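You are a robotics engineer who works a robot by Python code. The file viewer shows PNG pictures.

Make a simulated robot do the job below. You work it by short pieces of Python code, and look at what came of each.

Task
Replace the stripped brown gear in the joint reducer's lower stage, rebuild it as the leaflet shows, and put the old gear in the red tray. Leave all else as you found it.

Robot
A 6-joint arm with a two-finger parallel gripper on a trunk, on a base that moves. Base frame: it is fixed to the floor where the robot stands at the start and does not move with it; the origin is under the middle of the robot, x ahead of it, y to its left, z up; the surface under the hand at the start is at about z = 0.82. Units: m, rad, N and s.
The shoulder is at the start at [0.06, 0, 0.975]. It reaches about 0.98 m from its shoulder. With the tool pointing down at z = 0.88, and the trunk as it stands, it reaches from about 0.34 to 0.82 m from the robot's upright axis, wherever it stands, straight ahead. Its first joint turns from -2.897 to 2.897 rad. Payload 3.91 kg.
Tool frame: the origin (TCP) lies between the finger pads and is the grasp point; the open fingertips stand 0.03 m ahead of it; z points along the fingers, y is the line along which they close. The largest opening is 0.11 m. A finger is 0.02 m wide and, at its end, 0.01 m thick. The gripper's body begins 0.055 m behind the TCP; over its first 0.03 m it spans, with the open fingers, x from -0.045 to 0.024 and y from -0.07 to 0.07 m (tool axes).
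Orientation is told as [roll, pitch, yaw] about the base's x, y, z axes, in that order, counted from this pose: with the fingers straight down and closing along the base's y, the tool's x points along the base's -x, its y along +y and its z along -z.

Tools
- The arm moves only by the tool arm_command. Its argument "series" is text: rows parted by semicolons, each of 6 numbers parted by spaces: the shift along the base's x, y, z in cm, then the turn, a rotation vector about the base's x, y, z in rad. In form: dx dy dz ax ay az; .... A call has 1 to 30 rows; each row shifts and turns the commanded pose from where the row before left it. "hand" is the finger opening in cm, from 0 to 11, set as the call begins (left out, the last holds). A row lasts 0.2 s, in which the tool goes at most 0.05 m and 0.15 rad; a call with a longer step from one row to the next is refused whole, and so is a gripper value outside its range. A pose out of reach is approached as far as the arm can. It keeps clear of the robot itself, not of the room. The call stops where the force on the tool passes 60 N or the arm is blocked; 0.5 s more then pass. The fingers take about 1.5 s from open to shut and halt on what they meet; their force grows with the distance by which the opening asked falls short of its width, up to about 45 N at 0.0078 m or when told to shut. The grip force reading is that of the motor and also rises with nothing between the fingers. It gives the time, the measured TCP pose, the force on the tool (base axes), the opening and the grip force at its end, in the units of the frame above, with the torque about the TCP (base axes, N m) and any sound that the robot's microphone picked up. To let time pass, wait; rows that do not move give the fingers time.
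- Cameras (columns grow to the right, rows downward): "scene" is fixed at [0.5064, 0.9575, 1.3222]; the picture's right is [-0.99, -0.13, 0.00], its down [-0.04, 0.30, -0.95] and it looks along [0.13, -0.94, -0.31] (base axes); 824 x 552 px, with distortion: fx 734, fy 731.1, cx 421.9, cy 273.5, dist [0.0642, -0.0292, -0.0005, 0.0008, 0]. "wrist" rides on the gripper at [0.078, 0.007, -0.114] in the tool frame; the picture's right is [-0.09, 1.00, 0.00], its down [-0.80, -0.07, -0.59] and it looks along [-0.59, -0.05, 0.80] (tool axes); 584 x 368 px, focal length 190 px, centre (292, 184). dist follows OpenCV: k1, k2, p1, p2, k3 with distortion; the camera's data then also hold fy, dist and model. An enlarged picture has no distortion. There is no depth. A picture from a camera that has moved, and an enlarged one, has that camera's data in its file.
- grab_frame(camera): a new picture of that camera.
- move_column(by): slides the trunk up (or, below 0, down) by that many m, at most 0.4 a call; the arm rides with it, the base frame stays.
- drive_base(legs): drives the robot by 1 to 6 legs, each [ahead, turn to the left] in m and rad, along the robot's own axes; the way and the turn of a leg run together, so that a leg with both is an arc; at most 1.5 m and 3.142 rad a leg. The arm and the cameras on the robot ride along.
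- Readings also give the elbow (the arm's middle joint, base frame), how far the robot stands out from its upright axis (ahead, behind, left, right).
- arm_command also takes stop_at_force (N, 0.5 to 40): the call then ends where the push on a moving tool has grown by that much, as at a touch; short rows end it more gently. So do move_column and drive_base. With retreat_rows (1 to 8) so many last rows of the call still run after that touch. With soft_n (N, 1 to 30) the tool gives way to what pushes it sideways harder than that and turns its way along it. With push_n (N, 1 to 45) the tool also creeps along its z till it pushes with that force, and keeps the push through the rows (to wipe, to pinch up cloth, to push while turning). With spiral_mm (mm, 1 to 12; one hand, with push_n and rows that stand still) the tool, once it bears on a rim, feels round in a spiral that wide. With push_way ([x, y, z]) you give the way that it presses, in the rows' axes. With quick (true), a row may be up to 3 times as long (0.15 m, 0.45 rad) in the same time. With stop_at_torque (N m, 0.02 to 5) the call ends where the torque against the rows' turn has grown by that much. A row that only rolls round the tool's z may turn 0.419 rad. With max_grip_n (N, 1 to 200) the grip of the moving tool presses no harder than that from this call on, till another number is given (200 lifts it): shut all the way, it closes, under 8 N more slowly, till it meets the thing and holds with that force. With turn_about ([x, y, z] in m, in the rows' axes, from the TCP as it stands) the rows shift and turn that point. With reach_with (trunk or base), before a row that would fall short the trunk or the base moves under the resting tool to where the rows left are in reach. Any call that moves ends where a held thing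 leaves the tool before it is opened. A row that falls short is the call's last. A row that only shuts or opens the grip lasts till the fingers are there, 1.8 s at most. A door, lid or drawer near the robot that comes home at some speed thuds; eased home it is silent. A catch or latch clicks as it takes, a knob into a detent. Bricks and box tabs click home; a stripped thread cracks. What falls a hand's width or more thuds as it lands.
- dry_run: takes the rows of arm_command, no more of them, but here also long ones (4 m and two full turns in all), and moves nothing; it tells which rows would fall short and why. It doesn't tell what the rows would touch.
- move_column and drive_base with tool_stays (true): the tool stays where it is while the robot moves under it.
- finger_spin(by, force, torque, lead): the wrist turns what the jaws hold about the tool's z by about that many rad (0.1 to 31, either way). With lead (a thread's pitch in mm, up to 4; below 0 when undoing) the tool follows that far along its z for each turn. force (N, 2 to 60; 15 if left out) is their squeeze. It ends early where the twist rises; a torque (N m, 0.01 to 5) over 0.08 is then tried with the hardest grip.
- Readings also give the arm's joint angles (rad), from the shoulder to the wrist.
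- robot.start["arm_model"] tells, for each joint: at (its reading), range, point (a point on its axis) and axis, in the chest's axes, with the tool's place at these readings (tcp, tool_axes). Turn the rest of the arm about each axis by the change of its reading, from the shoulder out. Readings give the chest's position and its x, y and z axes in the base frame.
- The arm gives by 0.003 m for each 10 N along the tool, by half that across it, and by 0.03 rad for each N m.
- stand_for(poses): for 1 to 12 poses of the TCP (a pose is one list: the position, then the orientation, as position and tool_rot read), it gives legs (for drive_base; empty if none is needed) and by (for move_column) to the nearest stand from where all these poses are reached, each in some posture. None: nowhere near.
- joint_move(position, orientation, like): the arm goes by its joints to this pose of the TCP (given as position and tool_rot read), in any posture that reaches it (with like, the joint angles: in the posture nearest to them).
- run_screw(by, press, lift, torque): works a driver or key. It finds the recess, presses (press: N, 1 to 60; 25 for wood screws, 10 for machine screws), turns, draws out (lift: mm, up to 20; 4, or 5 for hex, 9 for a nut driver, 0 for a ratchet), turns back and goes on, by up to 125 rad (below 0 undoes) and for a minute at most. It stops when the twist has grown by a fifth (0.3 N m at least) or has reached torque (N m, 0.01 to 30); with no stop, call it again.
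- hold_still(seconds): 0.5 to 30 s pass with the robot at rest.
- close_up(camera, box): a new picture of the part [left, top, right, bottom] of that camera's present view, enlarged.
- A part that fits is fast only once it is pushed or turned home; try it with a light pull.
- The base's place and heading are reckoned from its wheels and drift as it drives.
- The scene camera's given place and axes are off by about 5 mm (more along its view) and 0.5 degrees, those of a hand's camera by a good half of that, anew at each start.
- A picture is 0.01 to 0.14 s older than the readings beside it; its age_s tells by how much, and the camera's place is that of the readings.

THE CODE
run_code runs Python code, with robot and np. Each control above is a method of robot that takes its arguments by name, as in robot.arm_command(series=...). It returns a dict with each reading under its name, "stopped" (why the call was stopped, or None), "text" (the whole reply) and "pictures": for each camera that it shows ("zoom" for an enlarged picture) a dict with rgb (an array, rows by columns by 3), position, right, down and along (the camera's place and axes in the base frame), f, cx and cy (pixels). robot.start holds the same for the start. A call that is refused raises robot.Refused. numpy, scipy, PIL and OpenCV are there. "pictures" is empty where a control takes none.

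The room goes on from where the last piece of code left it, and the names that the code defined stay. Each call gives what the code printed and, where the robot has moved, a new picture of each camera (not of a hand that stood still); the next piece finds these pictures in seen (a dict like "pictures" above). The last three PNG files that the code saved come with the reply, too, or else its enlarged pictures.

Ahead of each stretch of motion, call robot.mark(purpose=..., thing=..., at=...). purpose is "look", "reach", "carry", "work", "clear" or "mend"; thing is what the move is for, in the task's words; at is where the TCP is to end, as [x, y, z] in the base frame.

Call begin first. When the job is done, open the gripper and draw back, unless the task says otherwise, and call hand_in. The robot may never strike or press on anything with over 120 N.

Request:
begin()

```text
The code runs in /workdir/runs/start0.
time_s: 0.0
position: [0.45, -0.1383, 1.0961]
tool_rot: [-0.001, 0.0, 0.0]
ft_force: [1.0, -0.5, -0.7]
wrist_torque: [-0.02, -0.02, 0.02]
finger_gap: 0.1099
finger_force: 0.0
joint angles: [0.34, 0.028, 0.0, 1.84, 0.0, 1.274, -0.34]
elbow: [0.1035, -0.0165, 1.3745]
trunk travel left (down, up): [-0.4, 0.21]
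robot x, y, heading: [-0.0002, -0.0012, -0.002]
stands out: [0.5, 0.26, 0.263, 0.263]
chest position: [-0.001, -0.0001, 0.9742]
chest axes: [[1.0, 0.0, -0.0001], [0.0, 1.0, 0.0], [0.0001, 0.0, 1.0]]
at 0 s; pictures: scene, wrist
```

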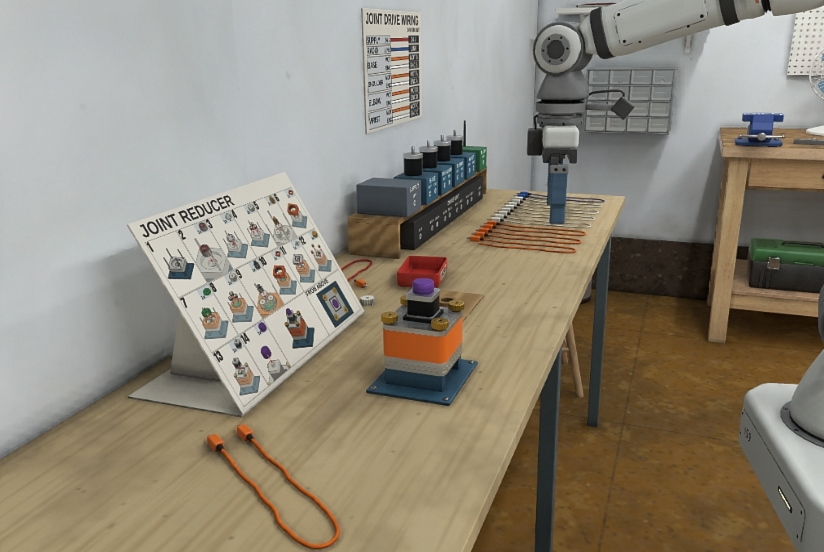

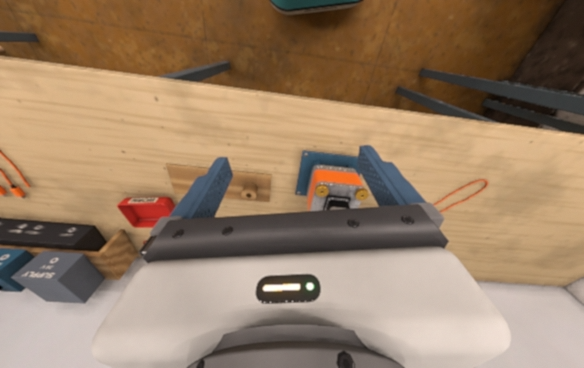

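```python
from PIL import Image
import cv2
print(robot.start.keys())
print(robot.start['arm_model'])
def zoom(cam, box, name):
    r = robot.close_up(camera=cam, box=box)
    p = r['pictures']['zoom']
    Image.fromarray(p['rgb']).save(name)
    return p
z1=zoom('scene',[120,165,370,420],'leaf.png')
print(z1['rgb'].shape, {k:v for k,v in z1.items() if k!='rgb'})
z2=zoom('scene',[345,245,505,415],'red.png')
```

```text
dict_keys(['stopped', 'text', 'time_s', 'position', 'tool_rot', 'ft_force', 'wrist_torque', 'finger_gap', 'finger_force', 'joint angles', 'elbow', 'trunk travel left (down, up)', 'robot x, y, heading', 'stands out', 'chest position', 'chest axes', 'pictures', 'arm_model'])
{'at': [0.33947, 0.02723, 0.0, 1.84045, 0.0, 1.27409, -0.33947], 'range': [[-2.86234, 2.86234], [-1.46608, 2.05949], [0.0, 0.0], [0.03491, 2.56563], [-2.86234, 2.86234], [-2.00713, 2.00713], [-3.00197, 3.00197]], 'point': [[0.0599, 0.0, -0.1598], [0.0599, 0.0, 0.0002], [0.063, -0.0011, 0.1201], [0.1058, -0.0162, 0.399], [0.223, -0.0576, 0.4005], [0.4498, -0.1377, 0.327], [0.4498, -0.1377, 0.257]], 'axis': [[0.0001, 0.0, -1.0], [0.333, 0.9429, 0.0], [0.0, 0.0, 0.0], [0.333, 0.9429, 0.0], [0.9017, -0.3185, -0.2924], [0.333, 0.9429, 0.0], [0.0, 0.0, -1.0]], 'slides': [False, False, False, False, False, False, False], 'tcp': [0.4498, -0.1377, 0.122], 'tool_axes': [[-1.0, 0.0, 0.0], [0.0, 1.0, 0.0], [0.0, 0.0, -1.0]]}
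(549, 824, 3) {'position': array([0.5064, 0.9575, 1.3222]), 'right': array([-0.9913, -0.1317,  0.    ]), 'down': array([-0.0403,  0.3036, -0.9519]), 'along': array([ 0.1254, -0.9436, -0.3063]), 'f': 1578.3, 'cx': 789.3, 'cy': 233.7, 'age_s': 0.024}
at 0 s; pictures: leaf.png, red.png
```

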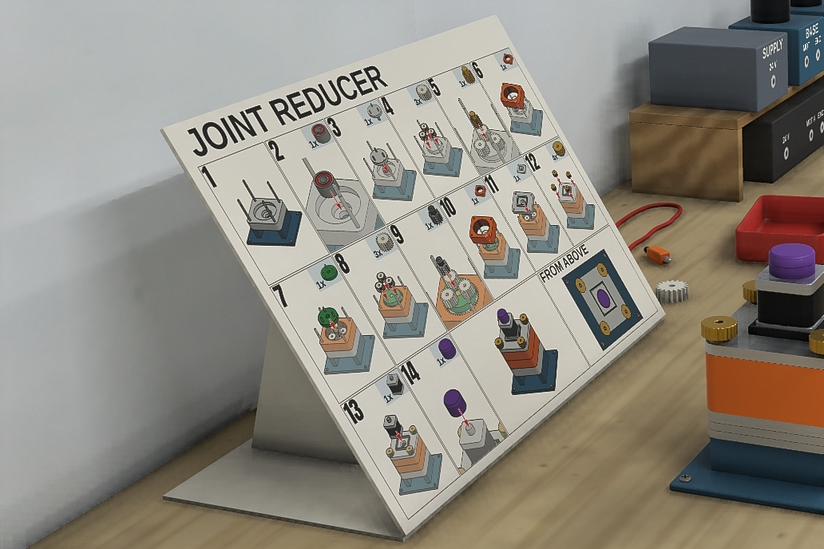

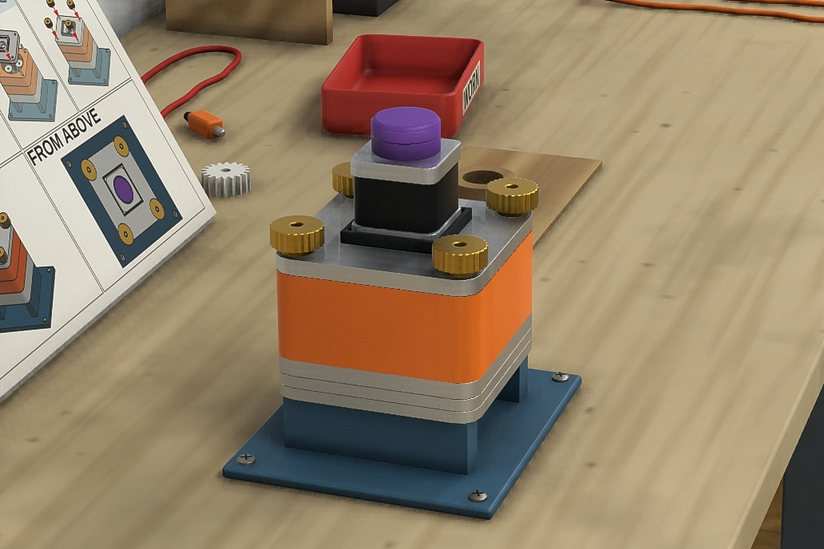

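```python
z=zoom('scene',[135,205,255,300],'l1.png')
z=zoom('scene',[215,180,335,270],'l2.png')
z=zoom('scene',[175,265,295,350],'l3.png')
```

```text
at 0 s; pictures: l1.png, l2.png, l3.png
```

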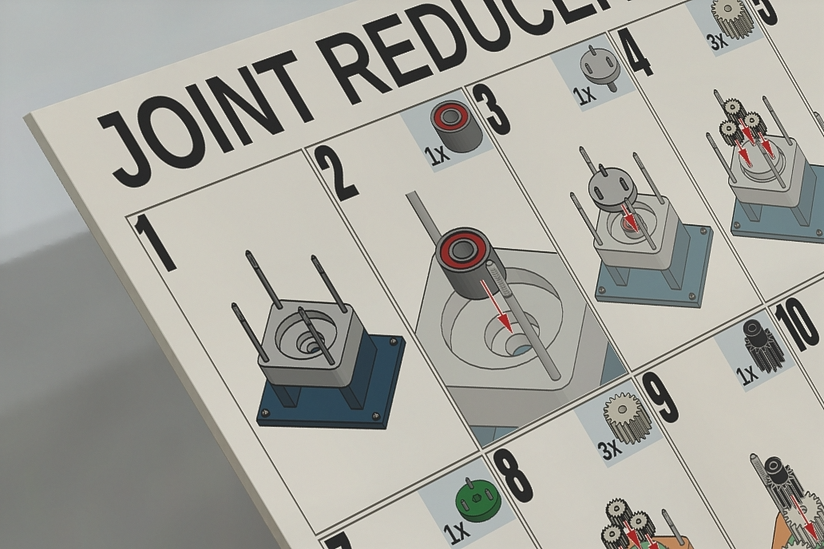

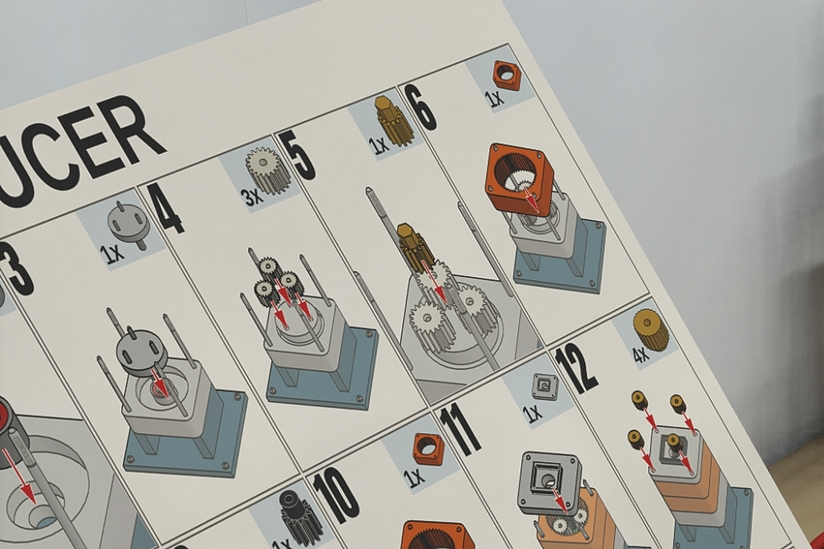

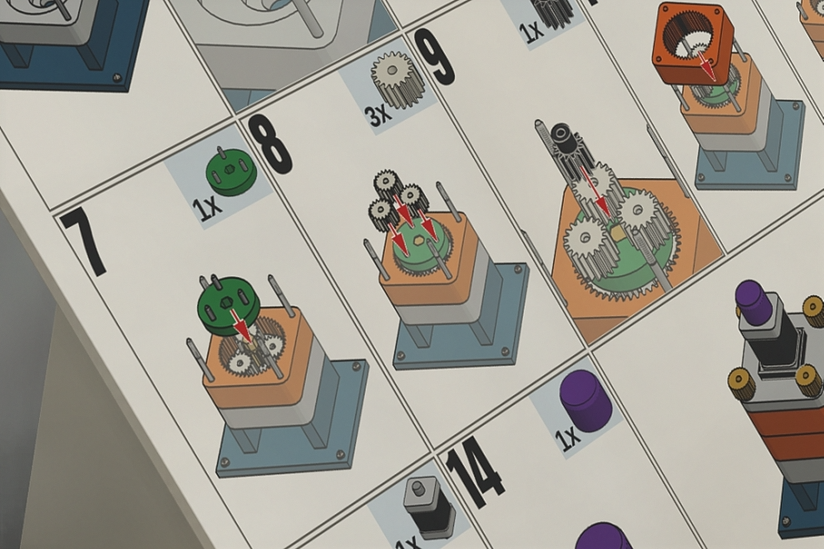

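```python
z=zoom('scene',[245,230,365,320],'l1.png')
z=zoom('scene',[205,310,325,405],'l2.png')
z=zoom('scene',[270,265,370,355],'l3.png')
```

```text
at 0 s; pictures: l1.png, l2.png, l3.png
```

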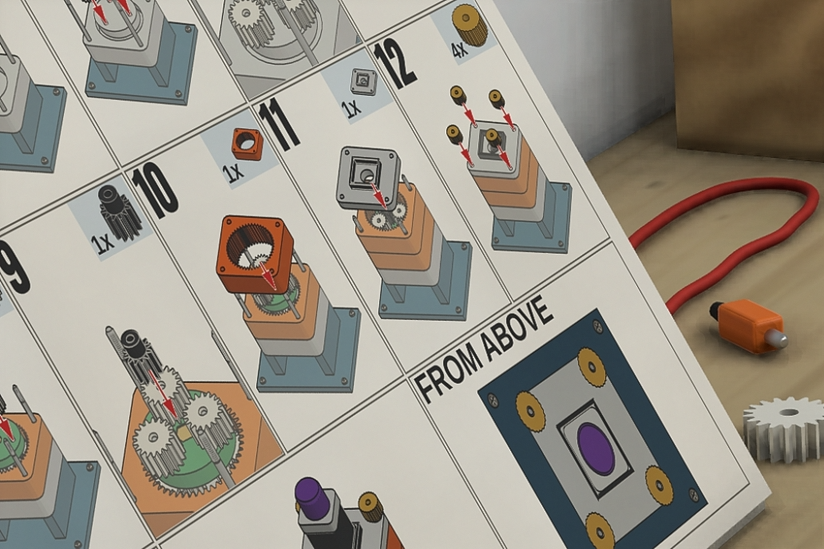

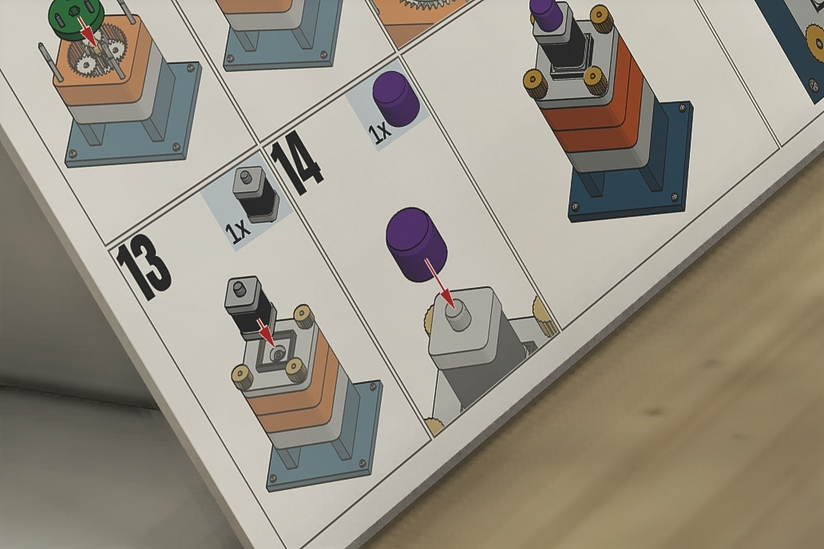

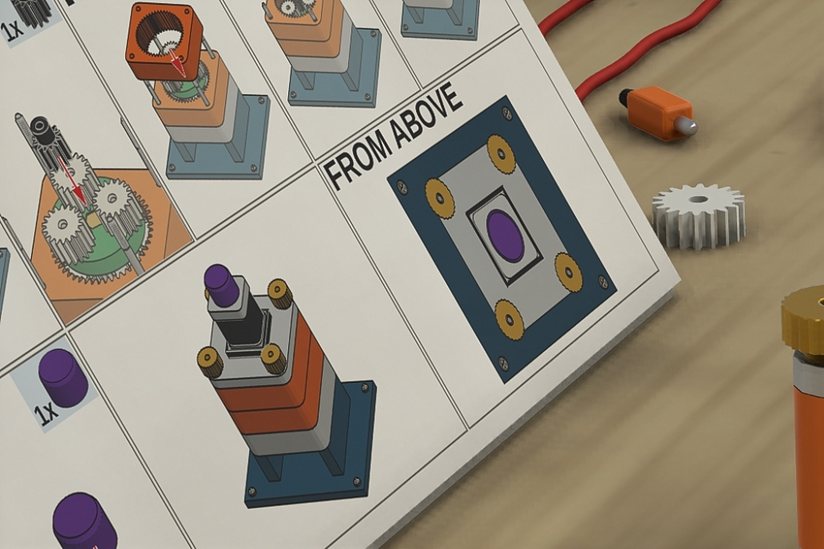

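```python
w=robot.start['pictures']['wrist']
print({k:v for k,v in w.items() if k!='rgb'})
s=robot.start['pictures']['scene']
print({k:v for k,v in s.items() if k!='rgb'})
z=zoom('wrist',[100,140,290,260],'l1.png'); print(z['rgb'].shape, {k:v for k,v in z.items() if k!='rgb'})
z=zoom('wrist',[280,135,400,220],'l2.png')
z=zoom('scene',[350,240,500,340],'l3.png')
```

```text
{'position': array([ 0.3728, -0.1305,  1.2116]), 'right': array([ 8.88e-02,  9.96e-01, -1.00e-04]), 'down': array([ 0.8017, -0.0714,  0.5936]), 'along': array([ 0.5912, -0.0528, -0.8048]), 'f': 189.8, 'cx': 292.0, 'cy': 184.0, 'age_s': 0.046}
{'position': array([0.5064, 0.9575, 1.3222]), 'right': array([-0.9913, -0.1317,  0.    ]), 'down': array([-0.0403,  0.3036, -0.9519]), 'along': array([ 0.1254, -0.9436, -0.3063]), 'f': 734.0, 'cx': 421.9, 'cy': 273.5, 'fy': 731.1, 'dist': array([ 0.0642, -0.0292, -0.0005,  0.0008,  0.    ]), 'model': 'radial', 'age_s': 0.024}
(368, 584, 3) {'position': array([ 0.3728, -0.1305,  1.2116]), 'right': array([ 8.88e-02,  9.96e-01, -1.00e-04]), 'down': array([ 0.8017, -0.0714,  0.5936]), 'along': array([ 0.5912, -0.0528, -0.8048]), 'f': 582.2, 'cx': 589.5, 'cy': 134.9, 'age_s': 0.046}
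at 0 s; pictures: l1.png, l2.png, l3.png
```

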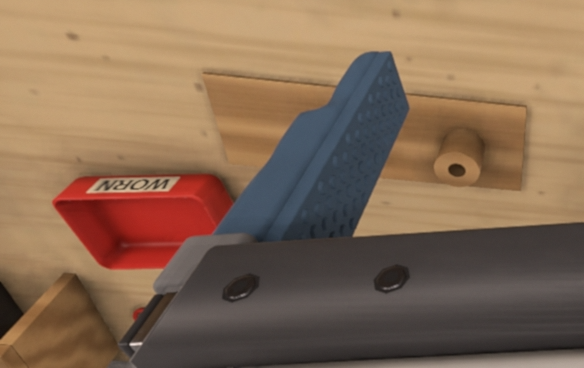

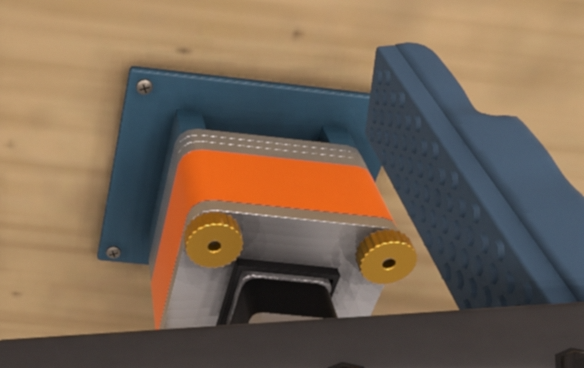

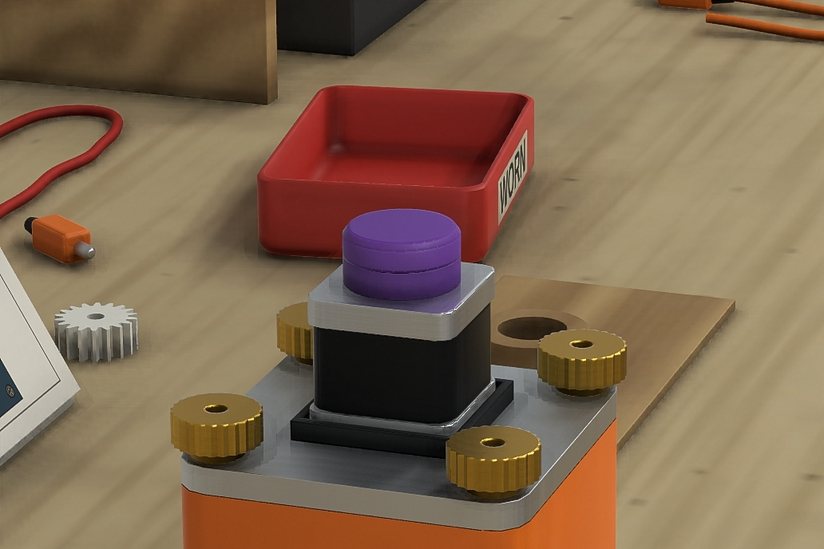

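```python
np.set_printoptions(precision=4, suppress=True, linewidth=150)
def ray(p,u,v):
    if 'dist' in p and p.get('dist') is not None:
        K=np.array([[p['f'],0,p['cx']],[0,p.get('fy',p['f']),p['cy']],[0,0,1]])
        xy=cv2.undistortPoints(np.array([[[u,v]]],float),K,np.array(p['dist'],float))[0,0]
    else:
        xy=((u-p['cx'])/p['f'],(v-p['cy'])/p['f'])
    d=p['right']*xy[0]+p['down']*xy[1]+p['along']
    return np.array(p['position'],float),d/np.linalg.norm(d)
def hit(p,u,v,z):
    o,d=ray(p,u,v); return o+d*(z-o[2])/d[2]
def proj(p,P):
    P=np.atleast_2d(np.array(P,float))-p['position']
    x=P@p['right'];y=P@p['down'];zz=P@p['along']
    x=x/zz;y=y/zz
    if p.get('dist') is not None:
        k1,k2,p1,p2,k3=p['dist']; r2=x*x+y*y; g=1+k1*r2+k2*r2**2+k3*r2**3
        x,y=x*g+2*p1*x*y+p2*(r2+2*x*x), y*g+p1*(r2+2*y*y)+2*p2*x*y
    out=np.c_[p['f']*x+p['cx'],p.get('fy',p['f'])*y+p['cy']]
    return out[0] if len(out)==1 else out
def tri(*rs):
    A=np.zeros((3,3));b=np.zeros(3)
    for o,d in rs:
        M=np.eye(3)-np.outer(d,d);A+=M;b+=M@o
    P=np.linalg.solve(A,b)
    return P,[round(float(np.linalg.norm(np.cross(P-o,d))),4) for o,d in rs]
S1=zoom('scene',[345,245,505,415],'s1.png')
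W1=zoom('wrist',[280,135,400,220],'w1.png')
W2=zoom('wrist',[100,140,290,260],'w2.png')
print('nut near-robot left', tri(ray(S1,460,244),ray(W1,388,263)))
print('nut near-robot right', tri(ray(S1,512,186),ray(W1,214,245)))
print('screw', tri(ray(S1,561,376),ray(W1,144,87)))
for n,(u,v) in dict(s1=(246,459),s2=(478,495),s3=(561,376)).items(): print(n,hit(S1,u,v,0.827))
print('W screws',hit(W1,144,87,0.827),hit(W1,113,252,0.827))
print('gear',hit(S1,226,170,0.832))
print('board corner',tri(ray(S1,602,159),ray(W2,203,71)))
print('board',[hit(W2,*q,0.823) for q in [(203,71),(527,106),(522,190)]])
print('post',tri(ray(S1,483,176),ray(W2,456,170)))
```

```text
nut near-robot left (array([ 0.6116, -0.0193,  0.9365]), [0.0019, 0.0019])
nut near-robot right (array([ 0.5948, -0.0947,  0.9372]), [0.0015, 0.0015])
screw (array([ 0.5722, -0.1171,  0.8305]), [0.0028, 0.0028])
s1 [ 0.7077 -0.0113  0.827 ]
s2 [0.5981 0.0099 0.827 ]
s3 [ 0.57   -0.1213  0.827 ]
W screws [ 0.5772 -0.1174  0.827 ] [ 0.6866 -0.1411  0.827 ]
gear [ 0.7936 -0.3838  0.832 ]
board corner (array([ 0.5667, -0.4394,  0.8306]), [0.0006, 0.0006])
board [array([ 0.5713, -0.446 ,  0.823 ]), array([ 0.6252, -0.2032,  0.823 ]), array([ 0.7137, -0.2214,  0.823 ])]
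post (array([ 0.6261, -0.2482,  0.8886]), [0.0053, 0.0053])
at 0 s; pictures: s1.png, w1.png, w2.png
```

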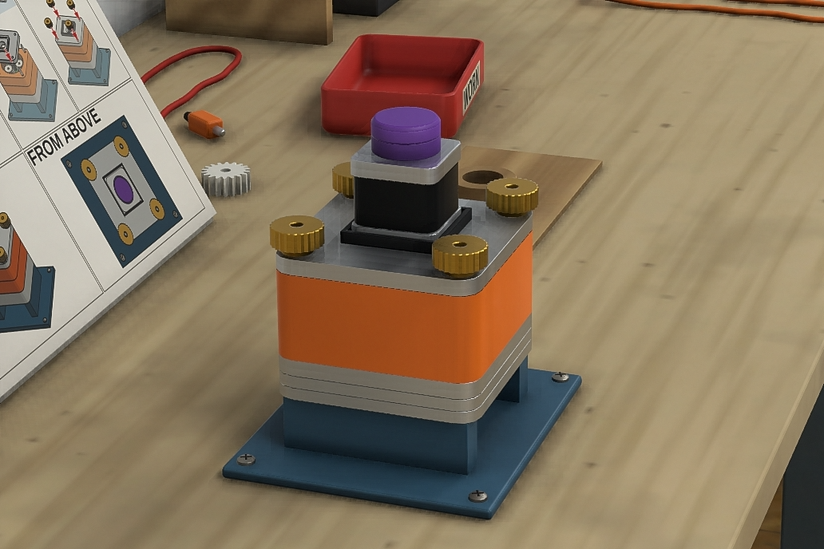

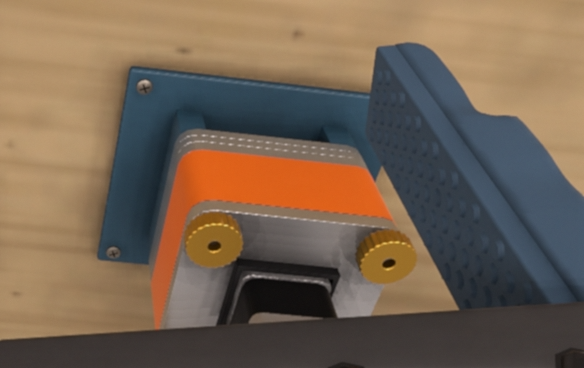

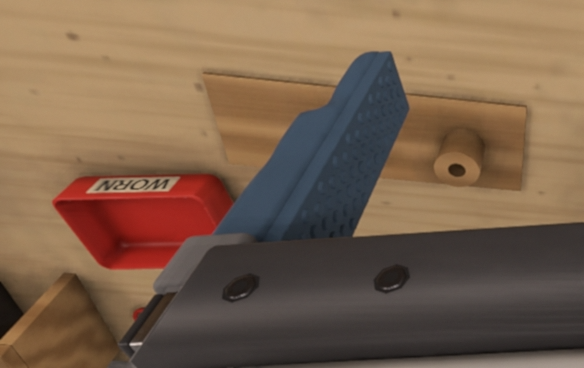

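```python
def ortho(p,x0,x1,y0,y1,z,res=0.001,grid=0.05):
    # picture: up = +x, left = +y
    xs=np.arange(x1,x0,-res); ys=np.arange(y1,y0,-res)
    X,Y=np.meshgrid(xs,ys,indexing='ij')
    uv=proj(p,np.c_[X.ravel(),Y.ravel(),np.full(X.size,z)]).astype(np.float32)
    im=cv2.remap(p['rgb'],uv[:,0].reshape(X.shape),uv[:,1].reshape(X.shape),cv2.INTER_CUBIC)
    if grid:
        for gx in np.arange(np.ceil(x0/grid)*grid,x1,grid):
            r=int(round((x1-gx)/res)); cv2.line(im,(0,r),(8,r),(0,0,255),1); cv2.putText(im,'%.3f'%gx,(10,r+4),0,0.35,(0,0,255),1)
            for gy in np.arange(np.ceil(y0/grid)*grid,y1,grid):
                c=int(round((y1-gy)/res)); cv2.drawMarker(im,(c,r),(0,0,255),cv2.MARKER_CROSS,4,1)
        for gy in np.arange(np.ceil(y0/grid)*grid,y1,grid):
            c=int(round((y1-gy)/res)); cv2.putText(im,'%.3f'%gy,(c-18,10),0,0.35,(0,0,255),1)
    return im
Wb=zoom('wrist',[60,60,520,290],'w1.png')
Sb=zoom('scene',[180,220,600,500],'s1.png')
Image.fromarray(ortho(Wb,0.35,0.95,-0.7,0.35,0.822)).save('o1.png')
Image.fromarray(ortho(Sb,0.35,0.95,-0.7,0.35,0.822)).save('o2.png')
z=zoom('scene',[440,130,824,552],'s2.png')
```

```text
at 0 s; pictures: o1.png, o2.png, s2.png
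```

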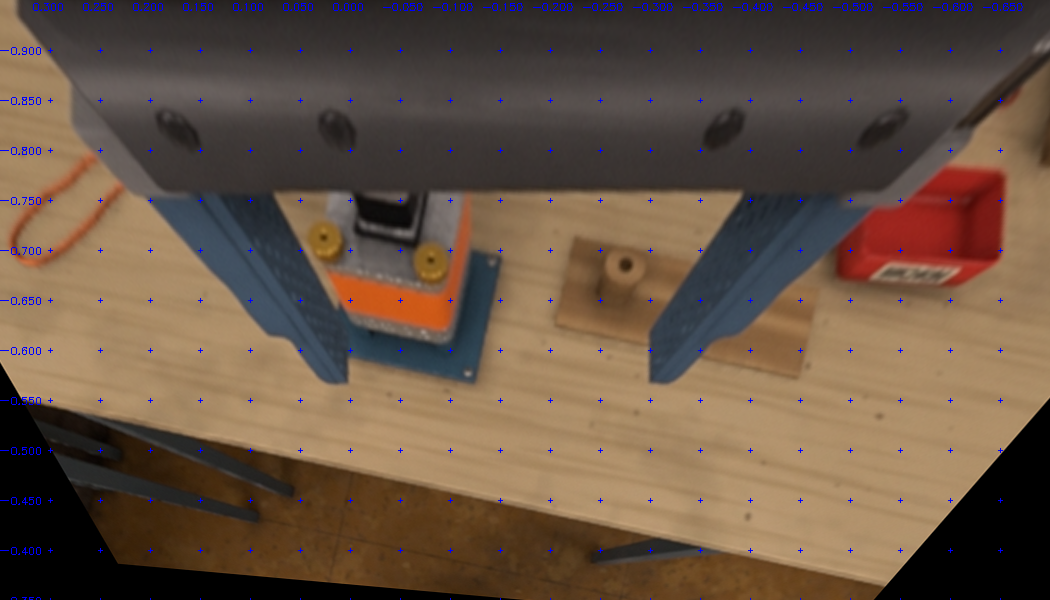

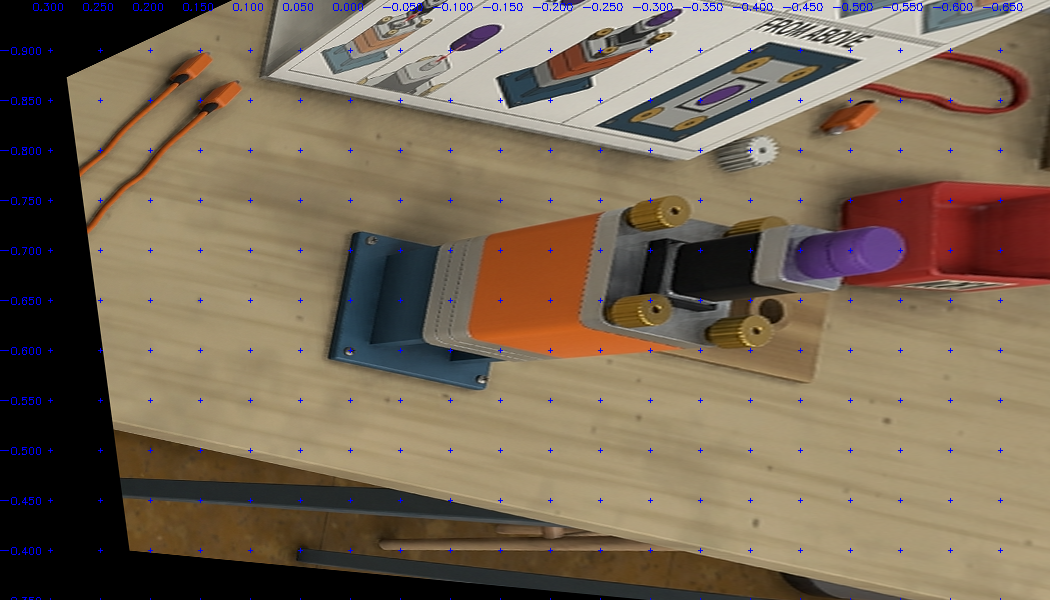

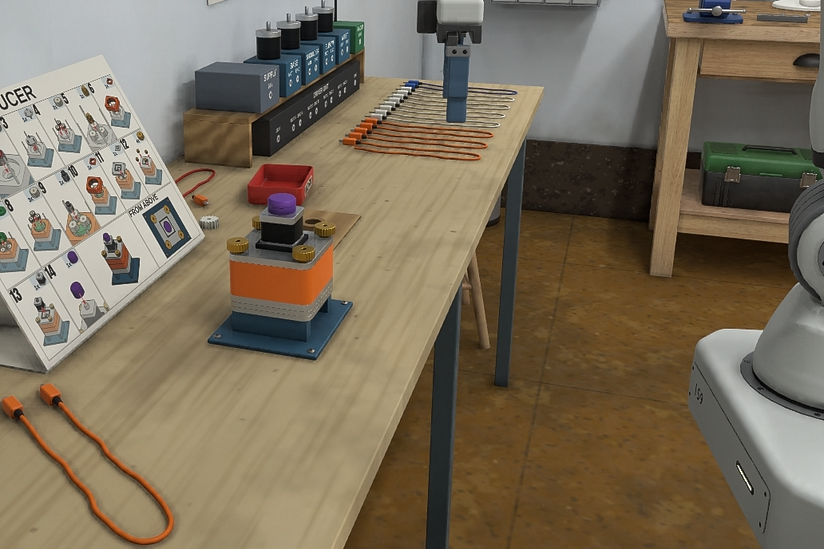

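```python
poses=[[0.79,-0.38,0.85,0,0,-0.21],[0.71,-0.54,0.88,0,0,-0.4],[0.64,-0.065,1.08,0,0,-0.21],[0.79,-0.38,0.98,0,0,-0.21],[0.54,-0.2,0.85,0,0,-0.21],[0.7,0.12,0.85,0,0,-0.21]]
r=robot.stand_for(poses=poses); print(r['text'])
z=zoom('scene',[415,280,495,335],'s2.png')
z=zoom('scene',[372,270,472,345],'s3.png')
z=zoom('scene',[365,325,485,410],'s4.png')
```

```text
legs: [[0.0, -0.321], [0.2372, 0.0], [0.0, 0.321]]
by: 0.0
at 0 s; pictures: scene, wrist, s2.png, s3.png, s4.png
```

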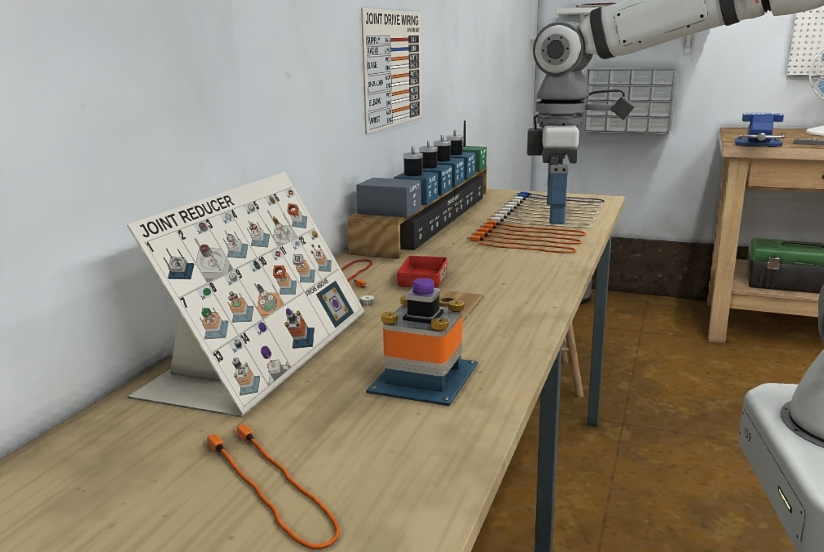

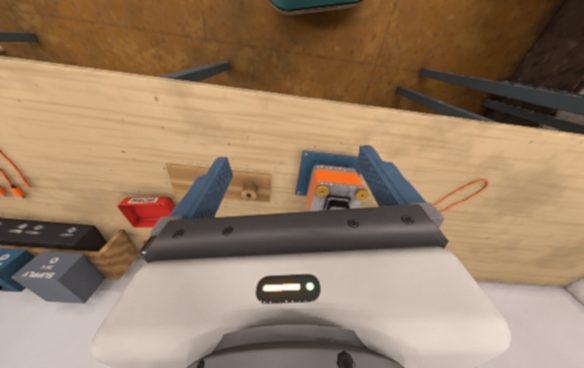

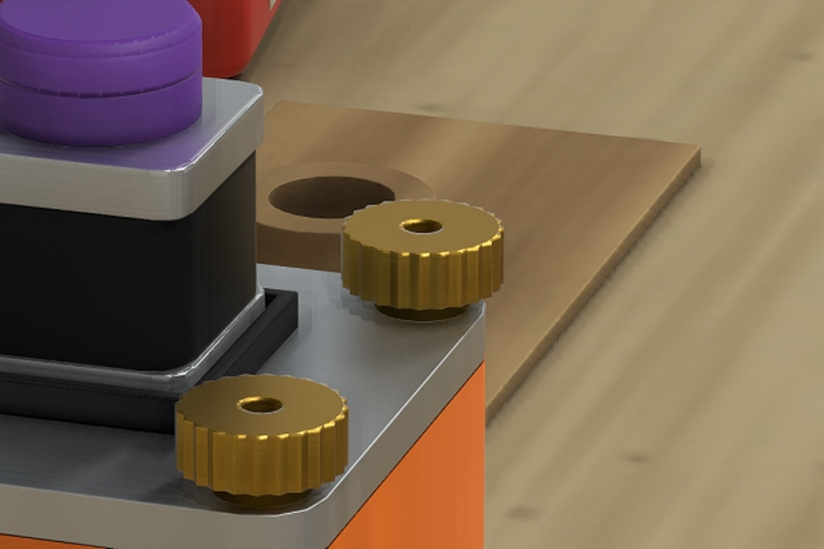

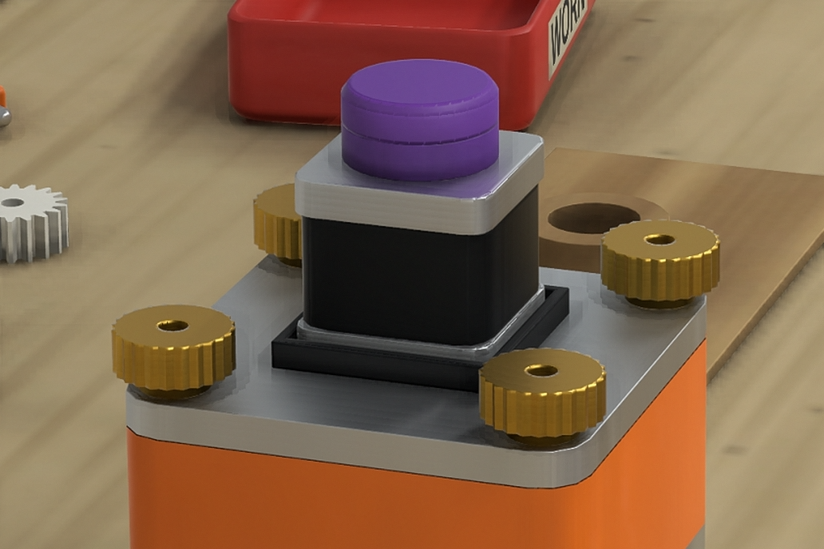

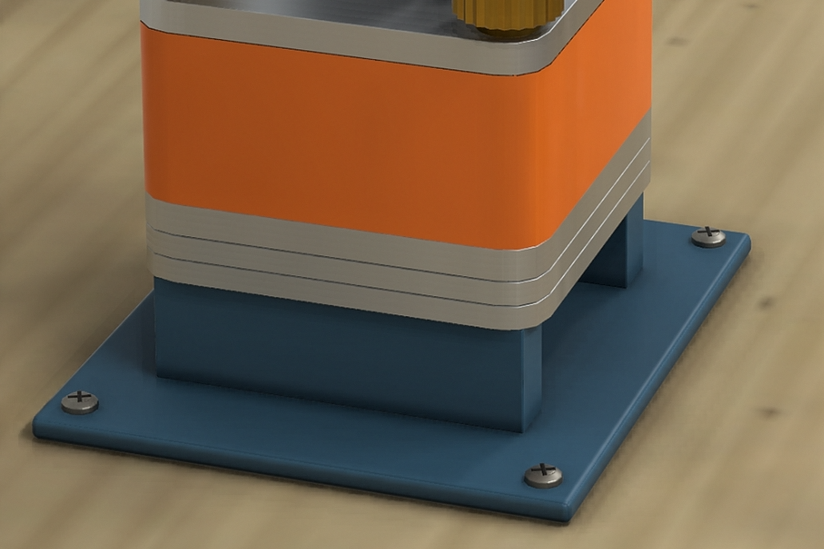

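```python
robot.mark(purpose='reach',thing='joint reducer',at=[0.55,-0.244,1.096])
r=robot.drive_base(legs=[[0.14,-0.21]])
print(r['text'])
```

```text
time_s: 1.7
position: [0.5529, -0.2353, 1.096]
tool_rot: [0.0, 0.0, -0.208]
ft_force: [-0.1, -0.3, -0.2]
wrist_torque: [0.02, 0.06, 0.0]
finger_gap: 0.1099
finger_force: 0.1
joint angles: [0.34, 0.028, 0.0, 1.841, 0.0, 1.274, -0.34]
elbow: [0.2431, -0.0415, 1.3718]
trunk travel left (down, up): [-0.4, 0.21]
robot x, y, heading: [0.1389, -0.0072, -0.209]
stands out: [0.5, 0.26, 0.263, 0.263]
chest position: [0.142, -0.0064, 0.9756]
chest axes: [[0.978, -0.2084, -0.0005], [0.2084, 0.978, 0.0], [0.0005, -0.0001, 1.0]]
at 2 s; pictures: scene, wrist
```

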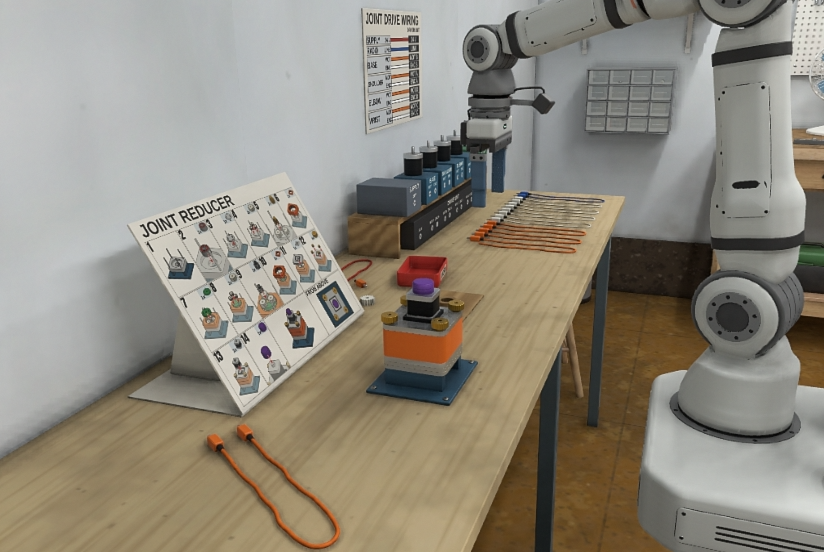

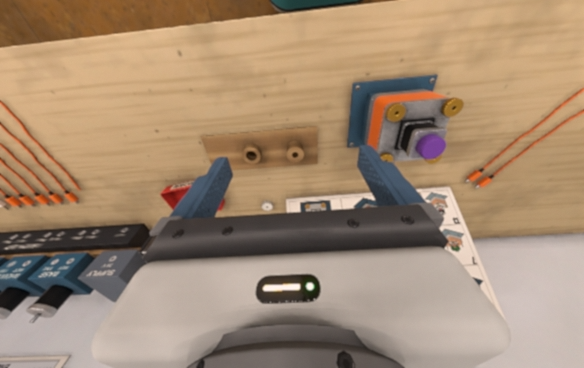

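```python
A1=zoom('wrist',[195,105,335,193],'a1.png')
A2=zoom('wrist',[335,65,480,175],'a2.png')
A3=zoom('wrist',[220,170,320,230],'a3.png')
print({k:v for k,v in A2.items() if k!='rgb'})
```

```text
{'position': array([ 0.479 , -0.213 ,  1.2106]), 'right': array([ 0.2927,  0.9562, -0.0007]), 'down': array([ 0.7696, -0.2352,  0.5935]), 'along': array([ 0.5673, -0.1742, -0.8048]), 'f': 635.1, 'cx': -94.4, 'cy': 398.1, 'age_s': 0.042}
at 2 s; pictures: a1.png, a2.png, a3.png
```

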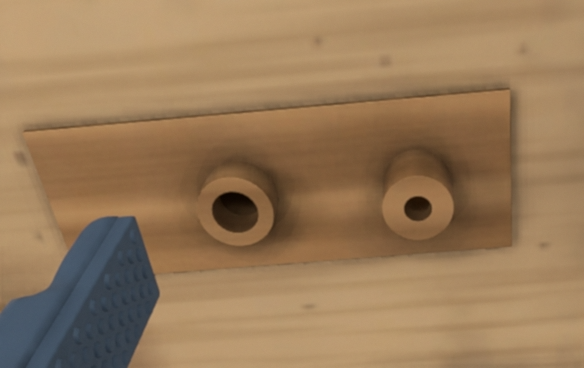

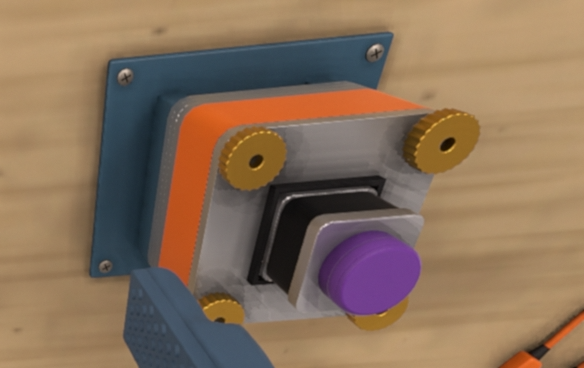

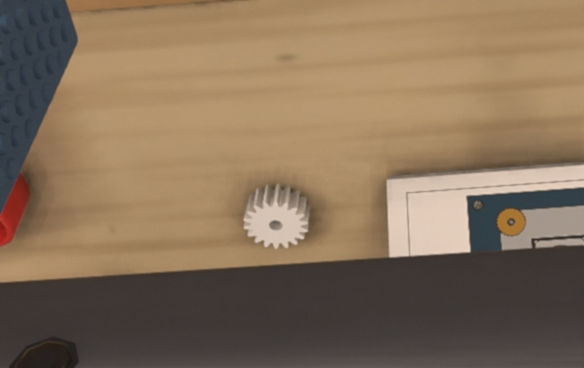

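```python
S2=zoom('scene',[372,270,472,345],'s3.png')
S3=zoom('scene',[365,325,485,410],'s4.png')
YAW=-0.21
def ab(P,yaw=None):
    yaw=YAW if yaw is None else yaw
    c,s=np.cos(yaw),np.sin(yaw);P=np.array(P,float)
    return np.array([c*P[0]+s*P[1],-s*P[0]+c*P[1],*P[2:]])
def xy(Q,yaw=None):
    yaw=YAW if yaw is None else yaw
    return ab(Q,-yaw)
def show(n,*rs):
    P,e=tri(*rs); print(n,P,ab(P),e); return P
show('nut FL',ray(S2,541,370),ray(A2,447,145))
show('nut FR',ray(S2,659,239),ray(A2,256,161))
show('nut FL w',ray(W1,388,263),ray(A2,447,145))
show('nut FR w',ray(W1,214,245),ray(A2,256,161))
show('scr FR',ray(S3,708,233),ray(A2,125,76))
show('scr FL',ray(S3,543,470),ray(A2,375,52))
show('scr FR w',ray(W1,144,87),ray(A2,125,76))
show('scr BR w',ray(W1,113,252),ray(A2,105,266))
show('knob',ray(S2,420,86),ray(A2,378,274))
show('post2',ray(S2,594,217),ray(A1,236,211))
show('post1',ray(W2,456,170),ray(A1,418,208))
show('gear',ray(S2,12,203),ray(A3,276,225))
show('board c',ray(S1,602,159),ray(A1,23,131))
print(ab(hit(S2,173,325,0.937)),ab(hit(A2,220,321,0.937)))
```

```text
nut FL [ 0.6119 -0.0195  0.9357] [0.6025 0.1085 0.9357] [0.0015, 0.0015]
nut FR [ 0.5953 -0.0953  0.9363] [0.6021 0.0309 0.9363] [0.0015, 0.0015]
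nut FL w [ 0.6133 -0.0197  0.937 ] [0.6039 0.1086 0.937 ] [0.0004, 0.0004]
nut FR w [ 0.5971 -0.0949  0.9363] [0.6038 0.0317 0.9363] [0.0003, 0.0003]
scr FR [ 0.5725 -0.1181  0.8294] [0.5845 0.0038 0.8294] [0.0023, 0.0023]
scr FL [0.6002 0.0104 0.8285] [0.5848 0.1353 0.8285] [0.002, 0.002]
scr FR w [ 0.5749 -0.1179  0.8304] [0.5869 0.0045 0.8304] [0.0005, 0.0005]
scr BR w [ 0.6835 -0.1412  0.8305] [0.6979 0.0044 0.8305] [0.0003, 0.0003]
knob [ 0.6402 -0.0652  0.9772] [0.6397 0.0697 0.9772] [0.0004, 0.0004]
post2 [ 0.6344 -0.3514  0.848 ] [ 0.6937 -0.2114  0.848 ] [0.0023, 0.0023]
post1 [ 0.6564 -0.2609  0.8597] [ 0.6964 -0.1184  0.8597] [0.0003, 0.0003]
gear [ 0.7948 -0.3799  0.8349] [ 0.8565 -0.2058  0.8349] [0.0025, 0.0025]
board c [ 0.569  -0.4422  0.8301] [ 0.6487 -0.3139  0.8301] [0.0028, 0.0028]
[0.6766 0.1144 0.937 ] [0.6803 0.0317 0.937 ]
at 2 s; pictures: s3.png, s4.png
```

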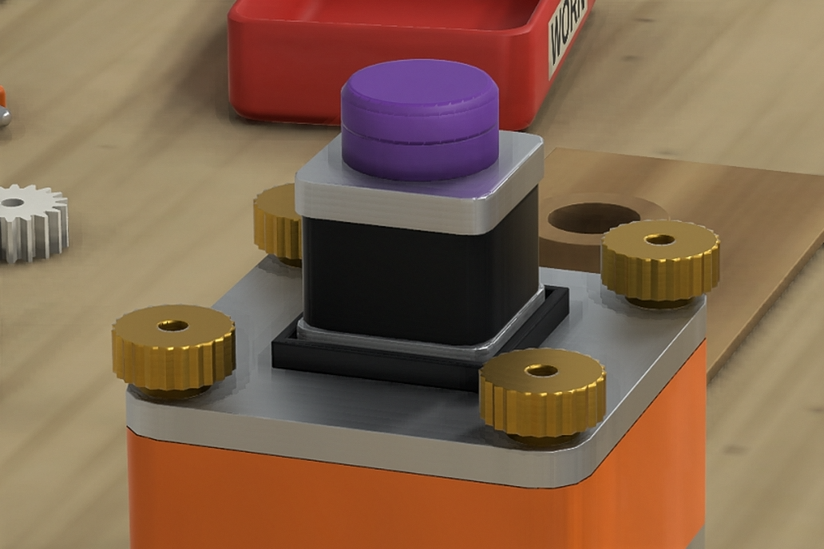

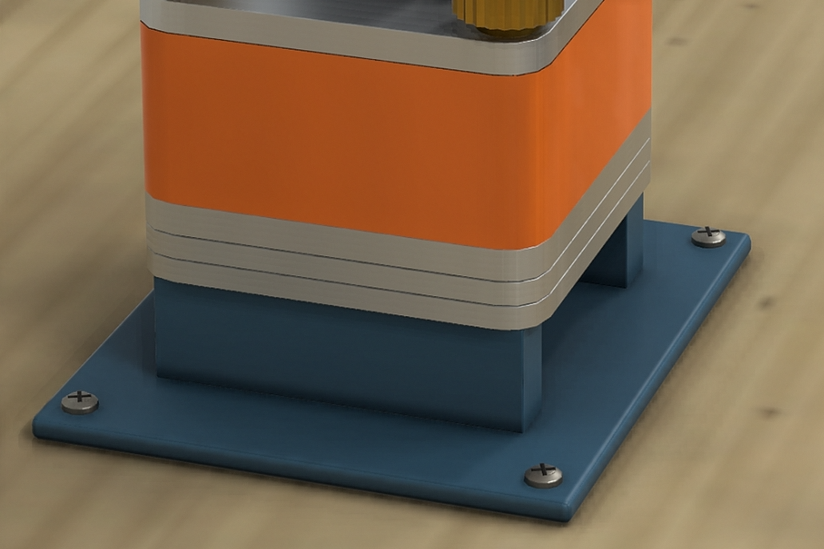

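```python
from scipy.spatial.transform import Rotation as Rot
R0=np.diag([-1.,1,-1])
def toolR(rot): return Rot.from_euler('xyz',rot).as_matrix()@R0
last=r
F1=zoom('wrist',[165,145,255,225],'f1.png')
F2=zoom('wrist',[345,135,435,215],'f2.png')
T=np.array(r['position']);R=toolR(r['tool_rot'])
print(R.T@(F1['position']-T),R.T@F1['right'],R.T@F1['down'],R.T@F1['along'])
for F,sg in((F1,-1),(F2,1)):
    for x in(-0.01,0.01):
        for y in (0.055,0.065):
            print(sg,x,y,proj(F,T+R@np.array([x,sg*y,0.03])))
F3=zoom('scene',[450,100,560,215],'f3.png')
```

```text
[ 0.0769  0.0066 -0.1146] [-0.0889  0.996   0.0007] [-0.8016 -0.0712 -0.5935] [-0.591  -0.0533  0.8048]
-1 -0.01 0.055 [396.0944 119.3009]
-1 -0.01 0.065 [346.2403 123.1123]
-1 0.01 0.055 [366.0594  26.8979]
-1 0.01 0.065 [312.6163  31.2996]
1 -0.01 0.055 [137.7243 121.7524]
1 -0.01 0.065 [191.5206 117.6396]
1 0.01 0.055 [150.4534  22.4594]
1 0.01 0.065 [208.4557  17.6822]
at 2 s; pictures: f1.png, f2.png, f3.png
```

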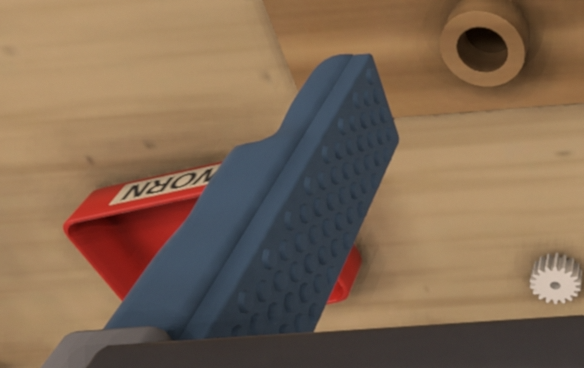

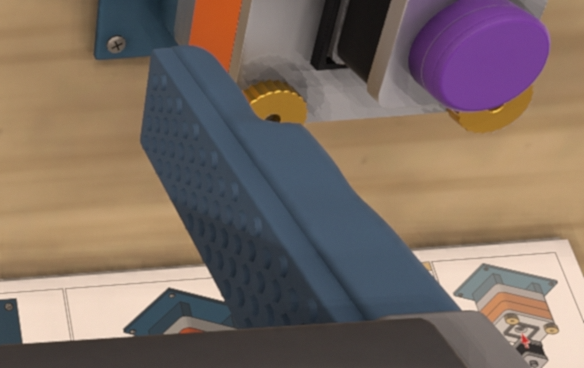

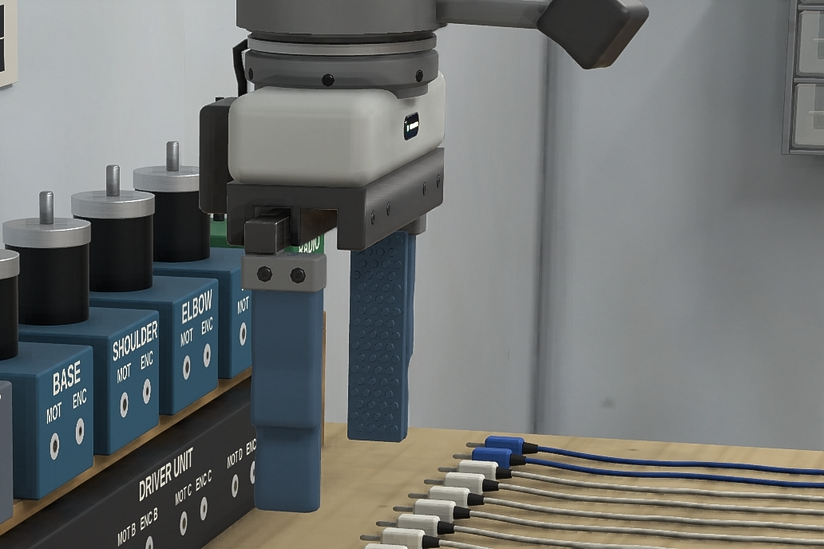

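```python
def big(p,name,box=None,k=2,marks=None):
    im=p['rgb']
    x0,y0=0,0
    if box: x0,y0,x1,y1=box; im=im[y0:y1,x0:x1]
    im=cv2.resize(im,None,fx=k,fy=k,interpolation=cv2.INTER_CUBIC)
    if marks is not None:
        for u,v in np.atleast_2d(marks):
            cv2.drawMarker(im,(int(round((u-x0+.5)*k-.5)),int(round((v-y0+.5)*k-.5))),(0,255,0),cv2.MARKER_CROSS,7,1)
    Image.fromarray(im).save(name)
F1=zoom('wrist',[200,148,248,190],'f1.png')
F2=zoom('wrist',[345,138,393,180],'f2.png')
print(F1['f'],F1['cx'],F1['cy'],F2['f'],F2['cx'],F2['cy'])
big(F1,'f1.png');big(F2,'f2.png')
```

```text
1663.4 887.8 315.4 1663.4 -382.7 403.0
at 2 s; pictures: f1.png, f2.png
```

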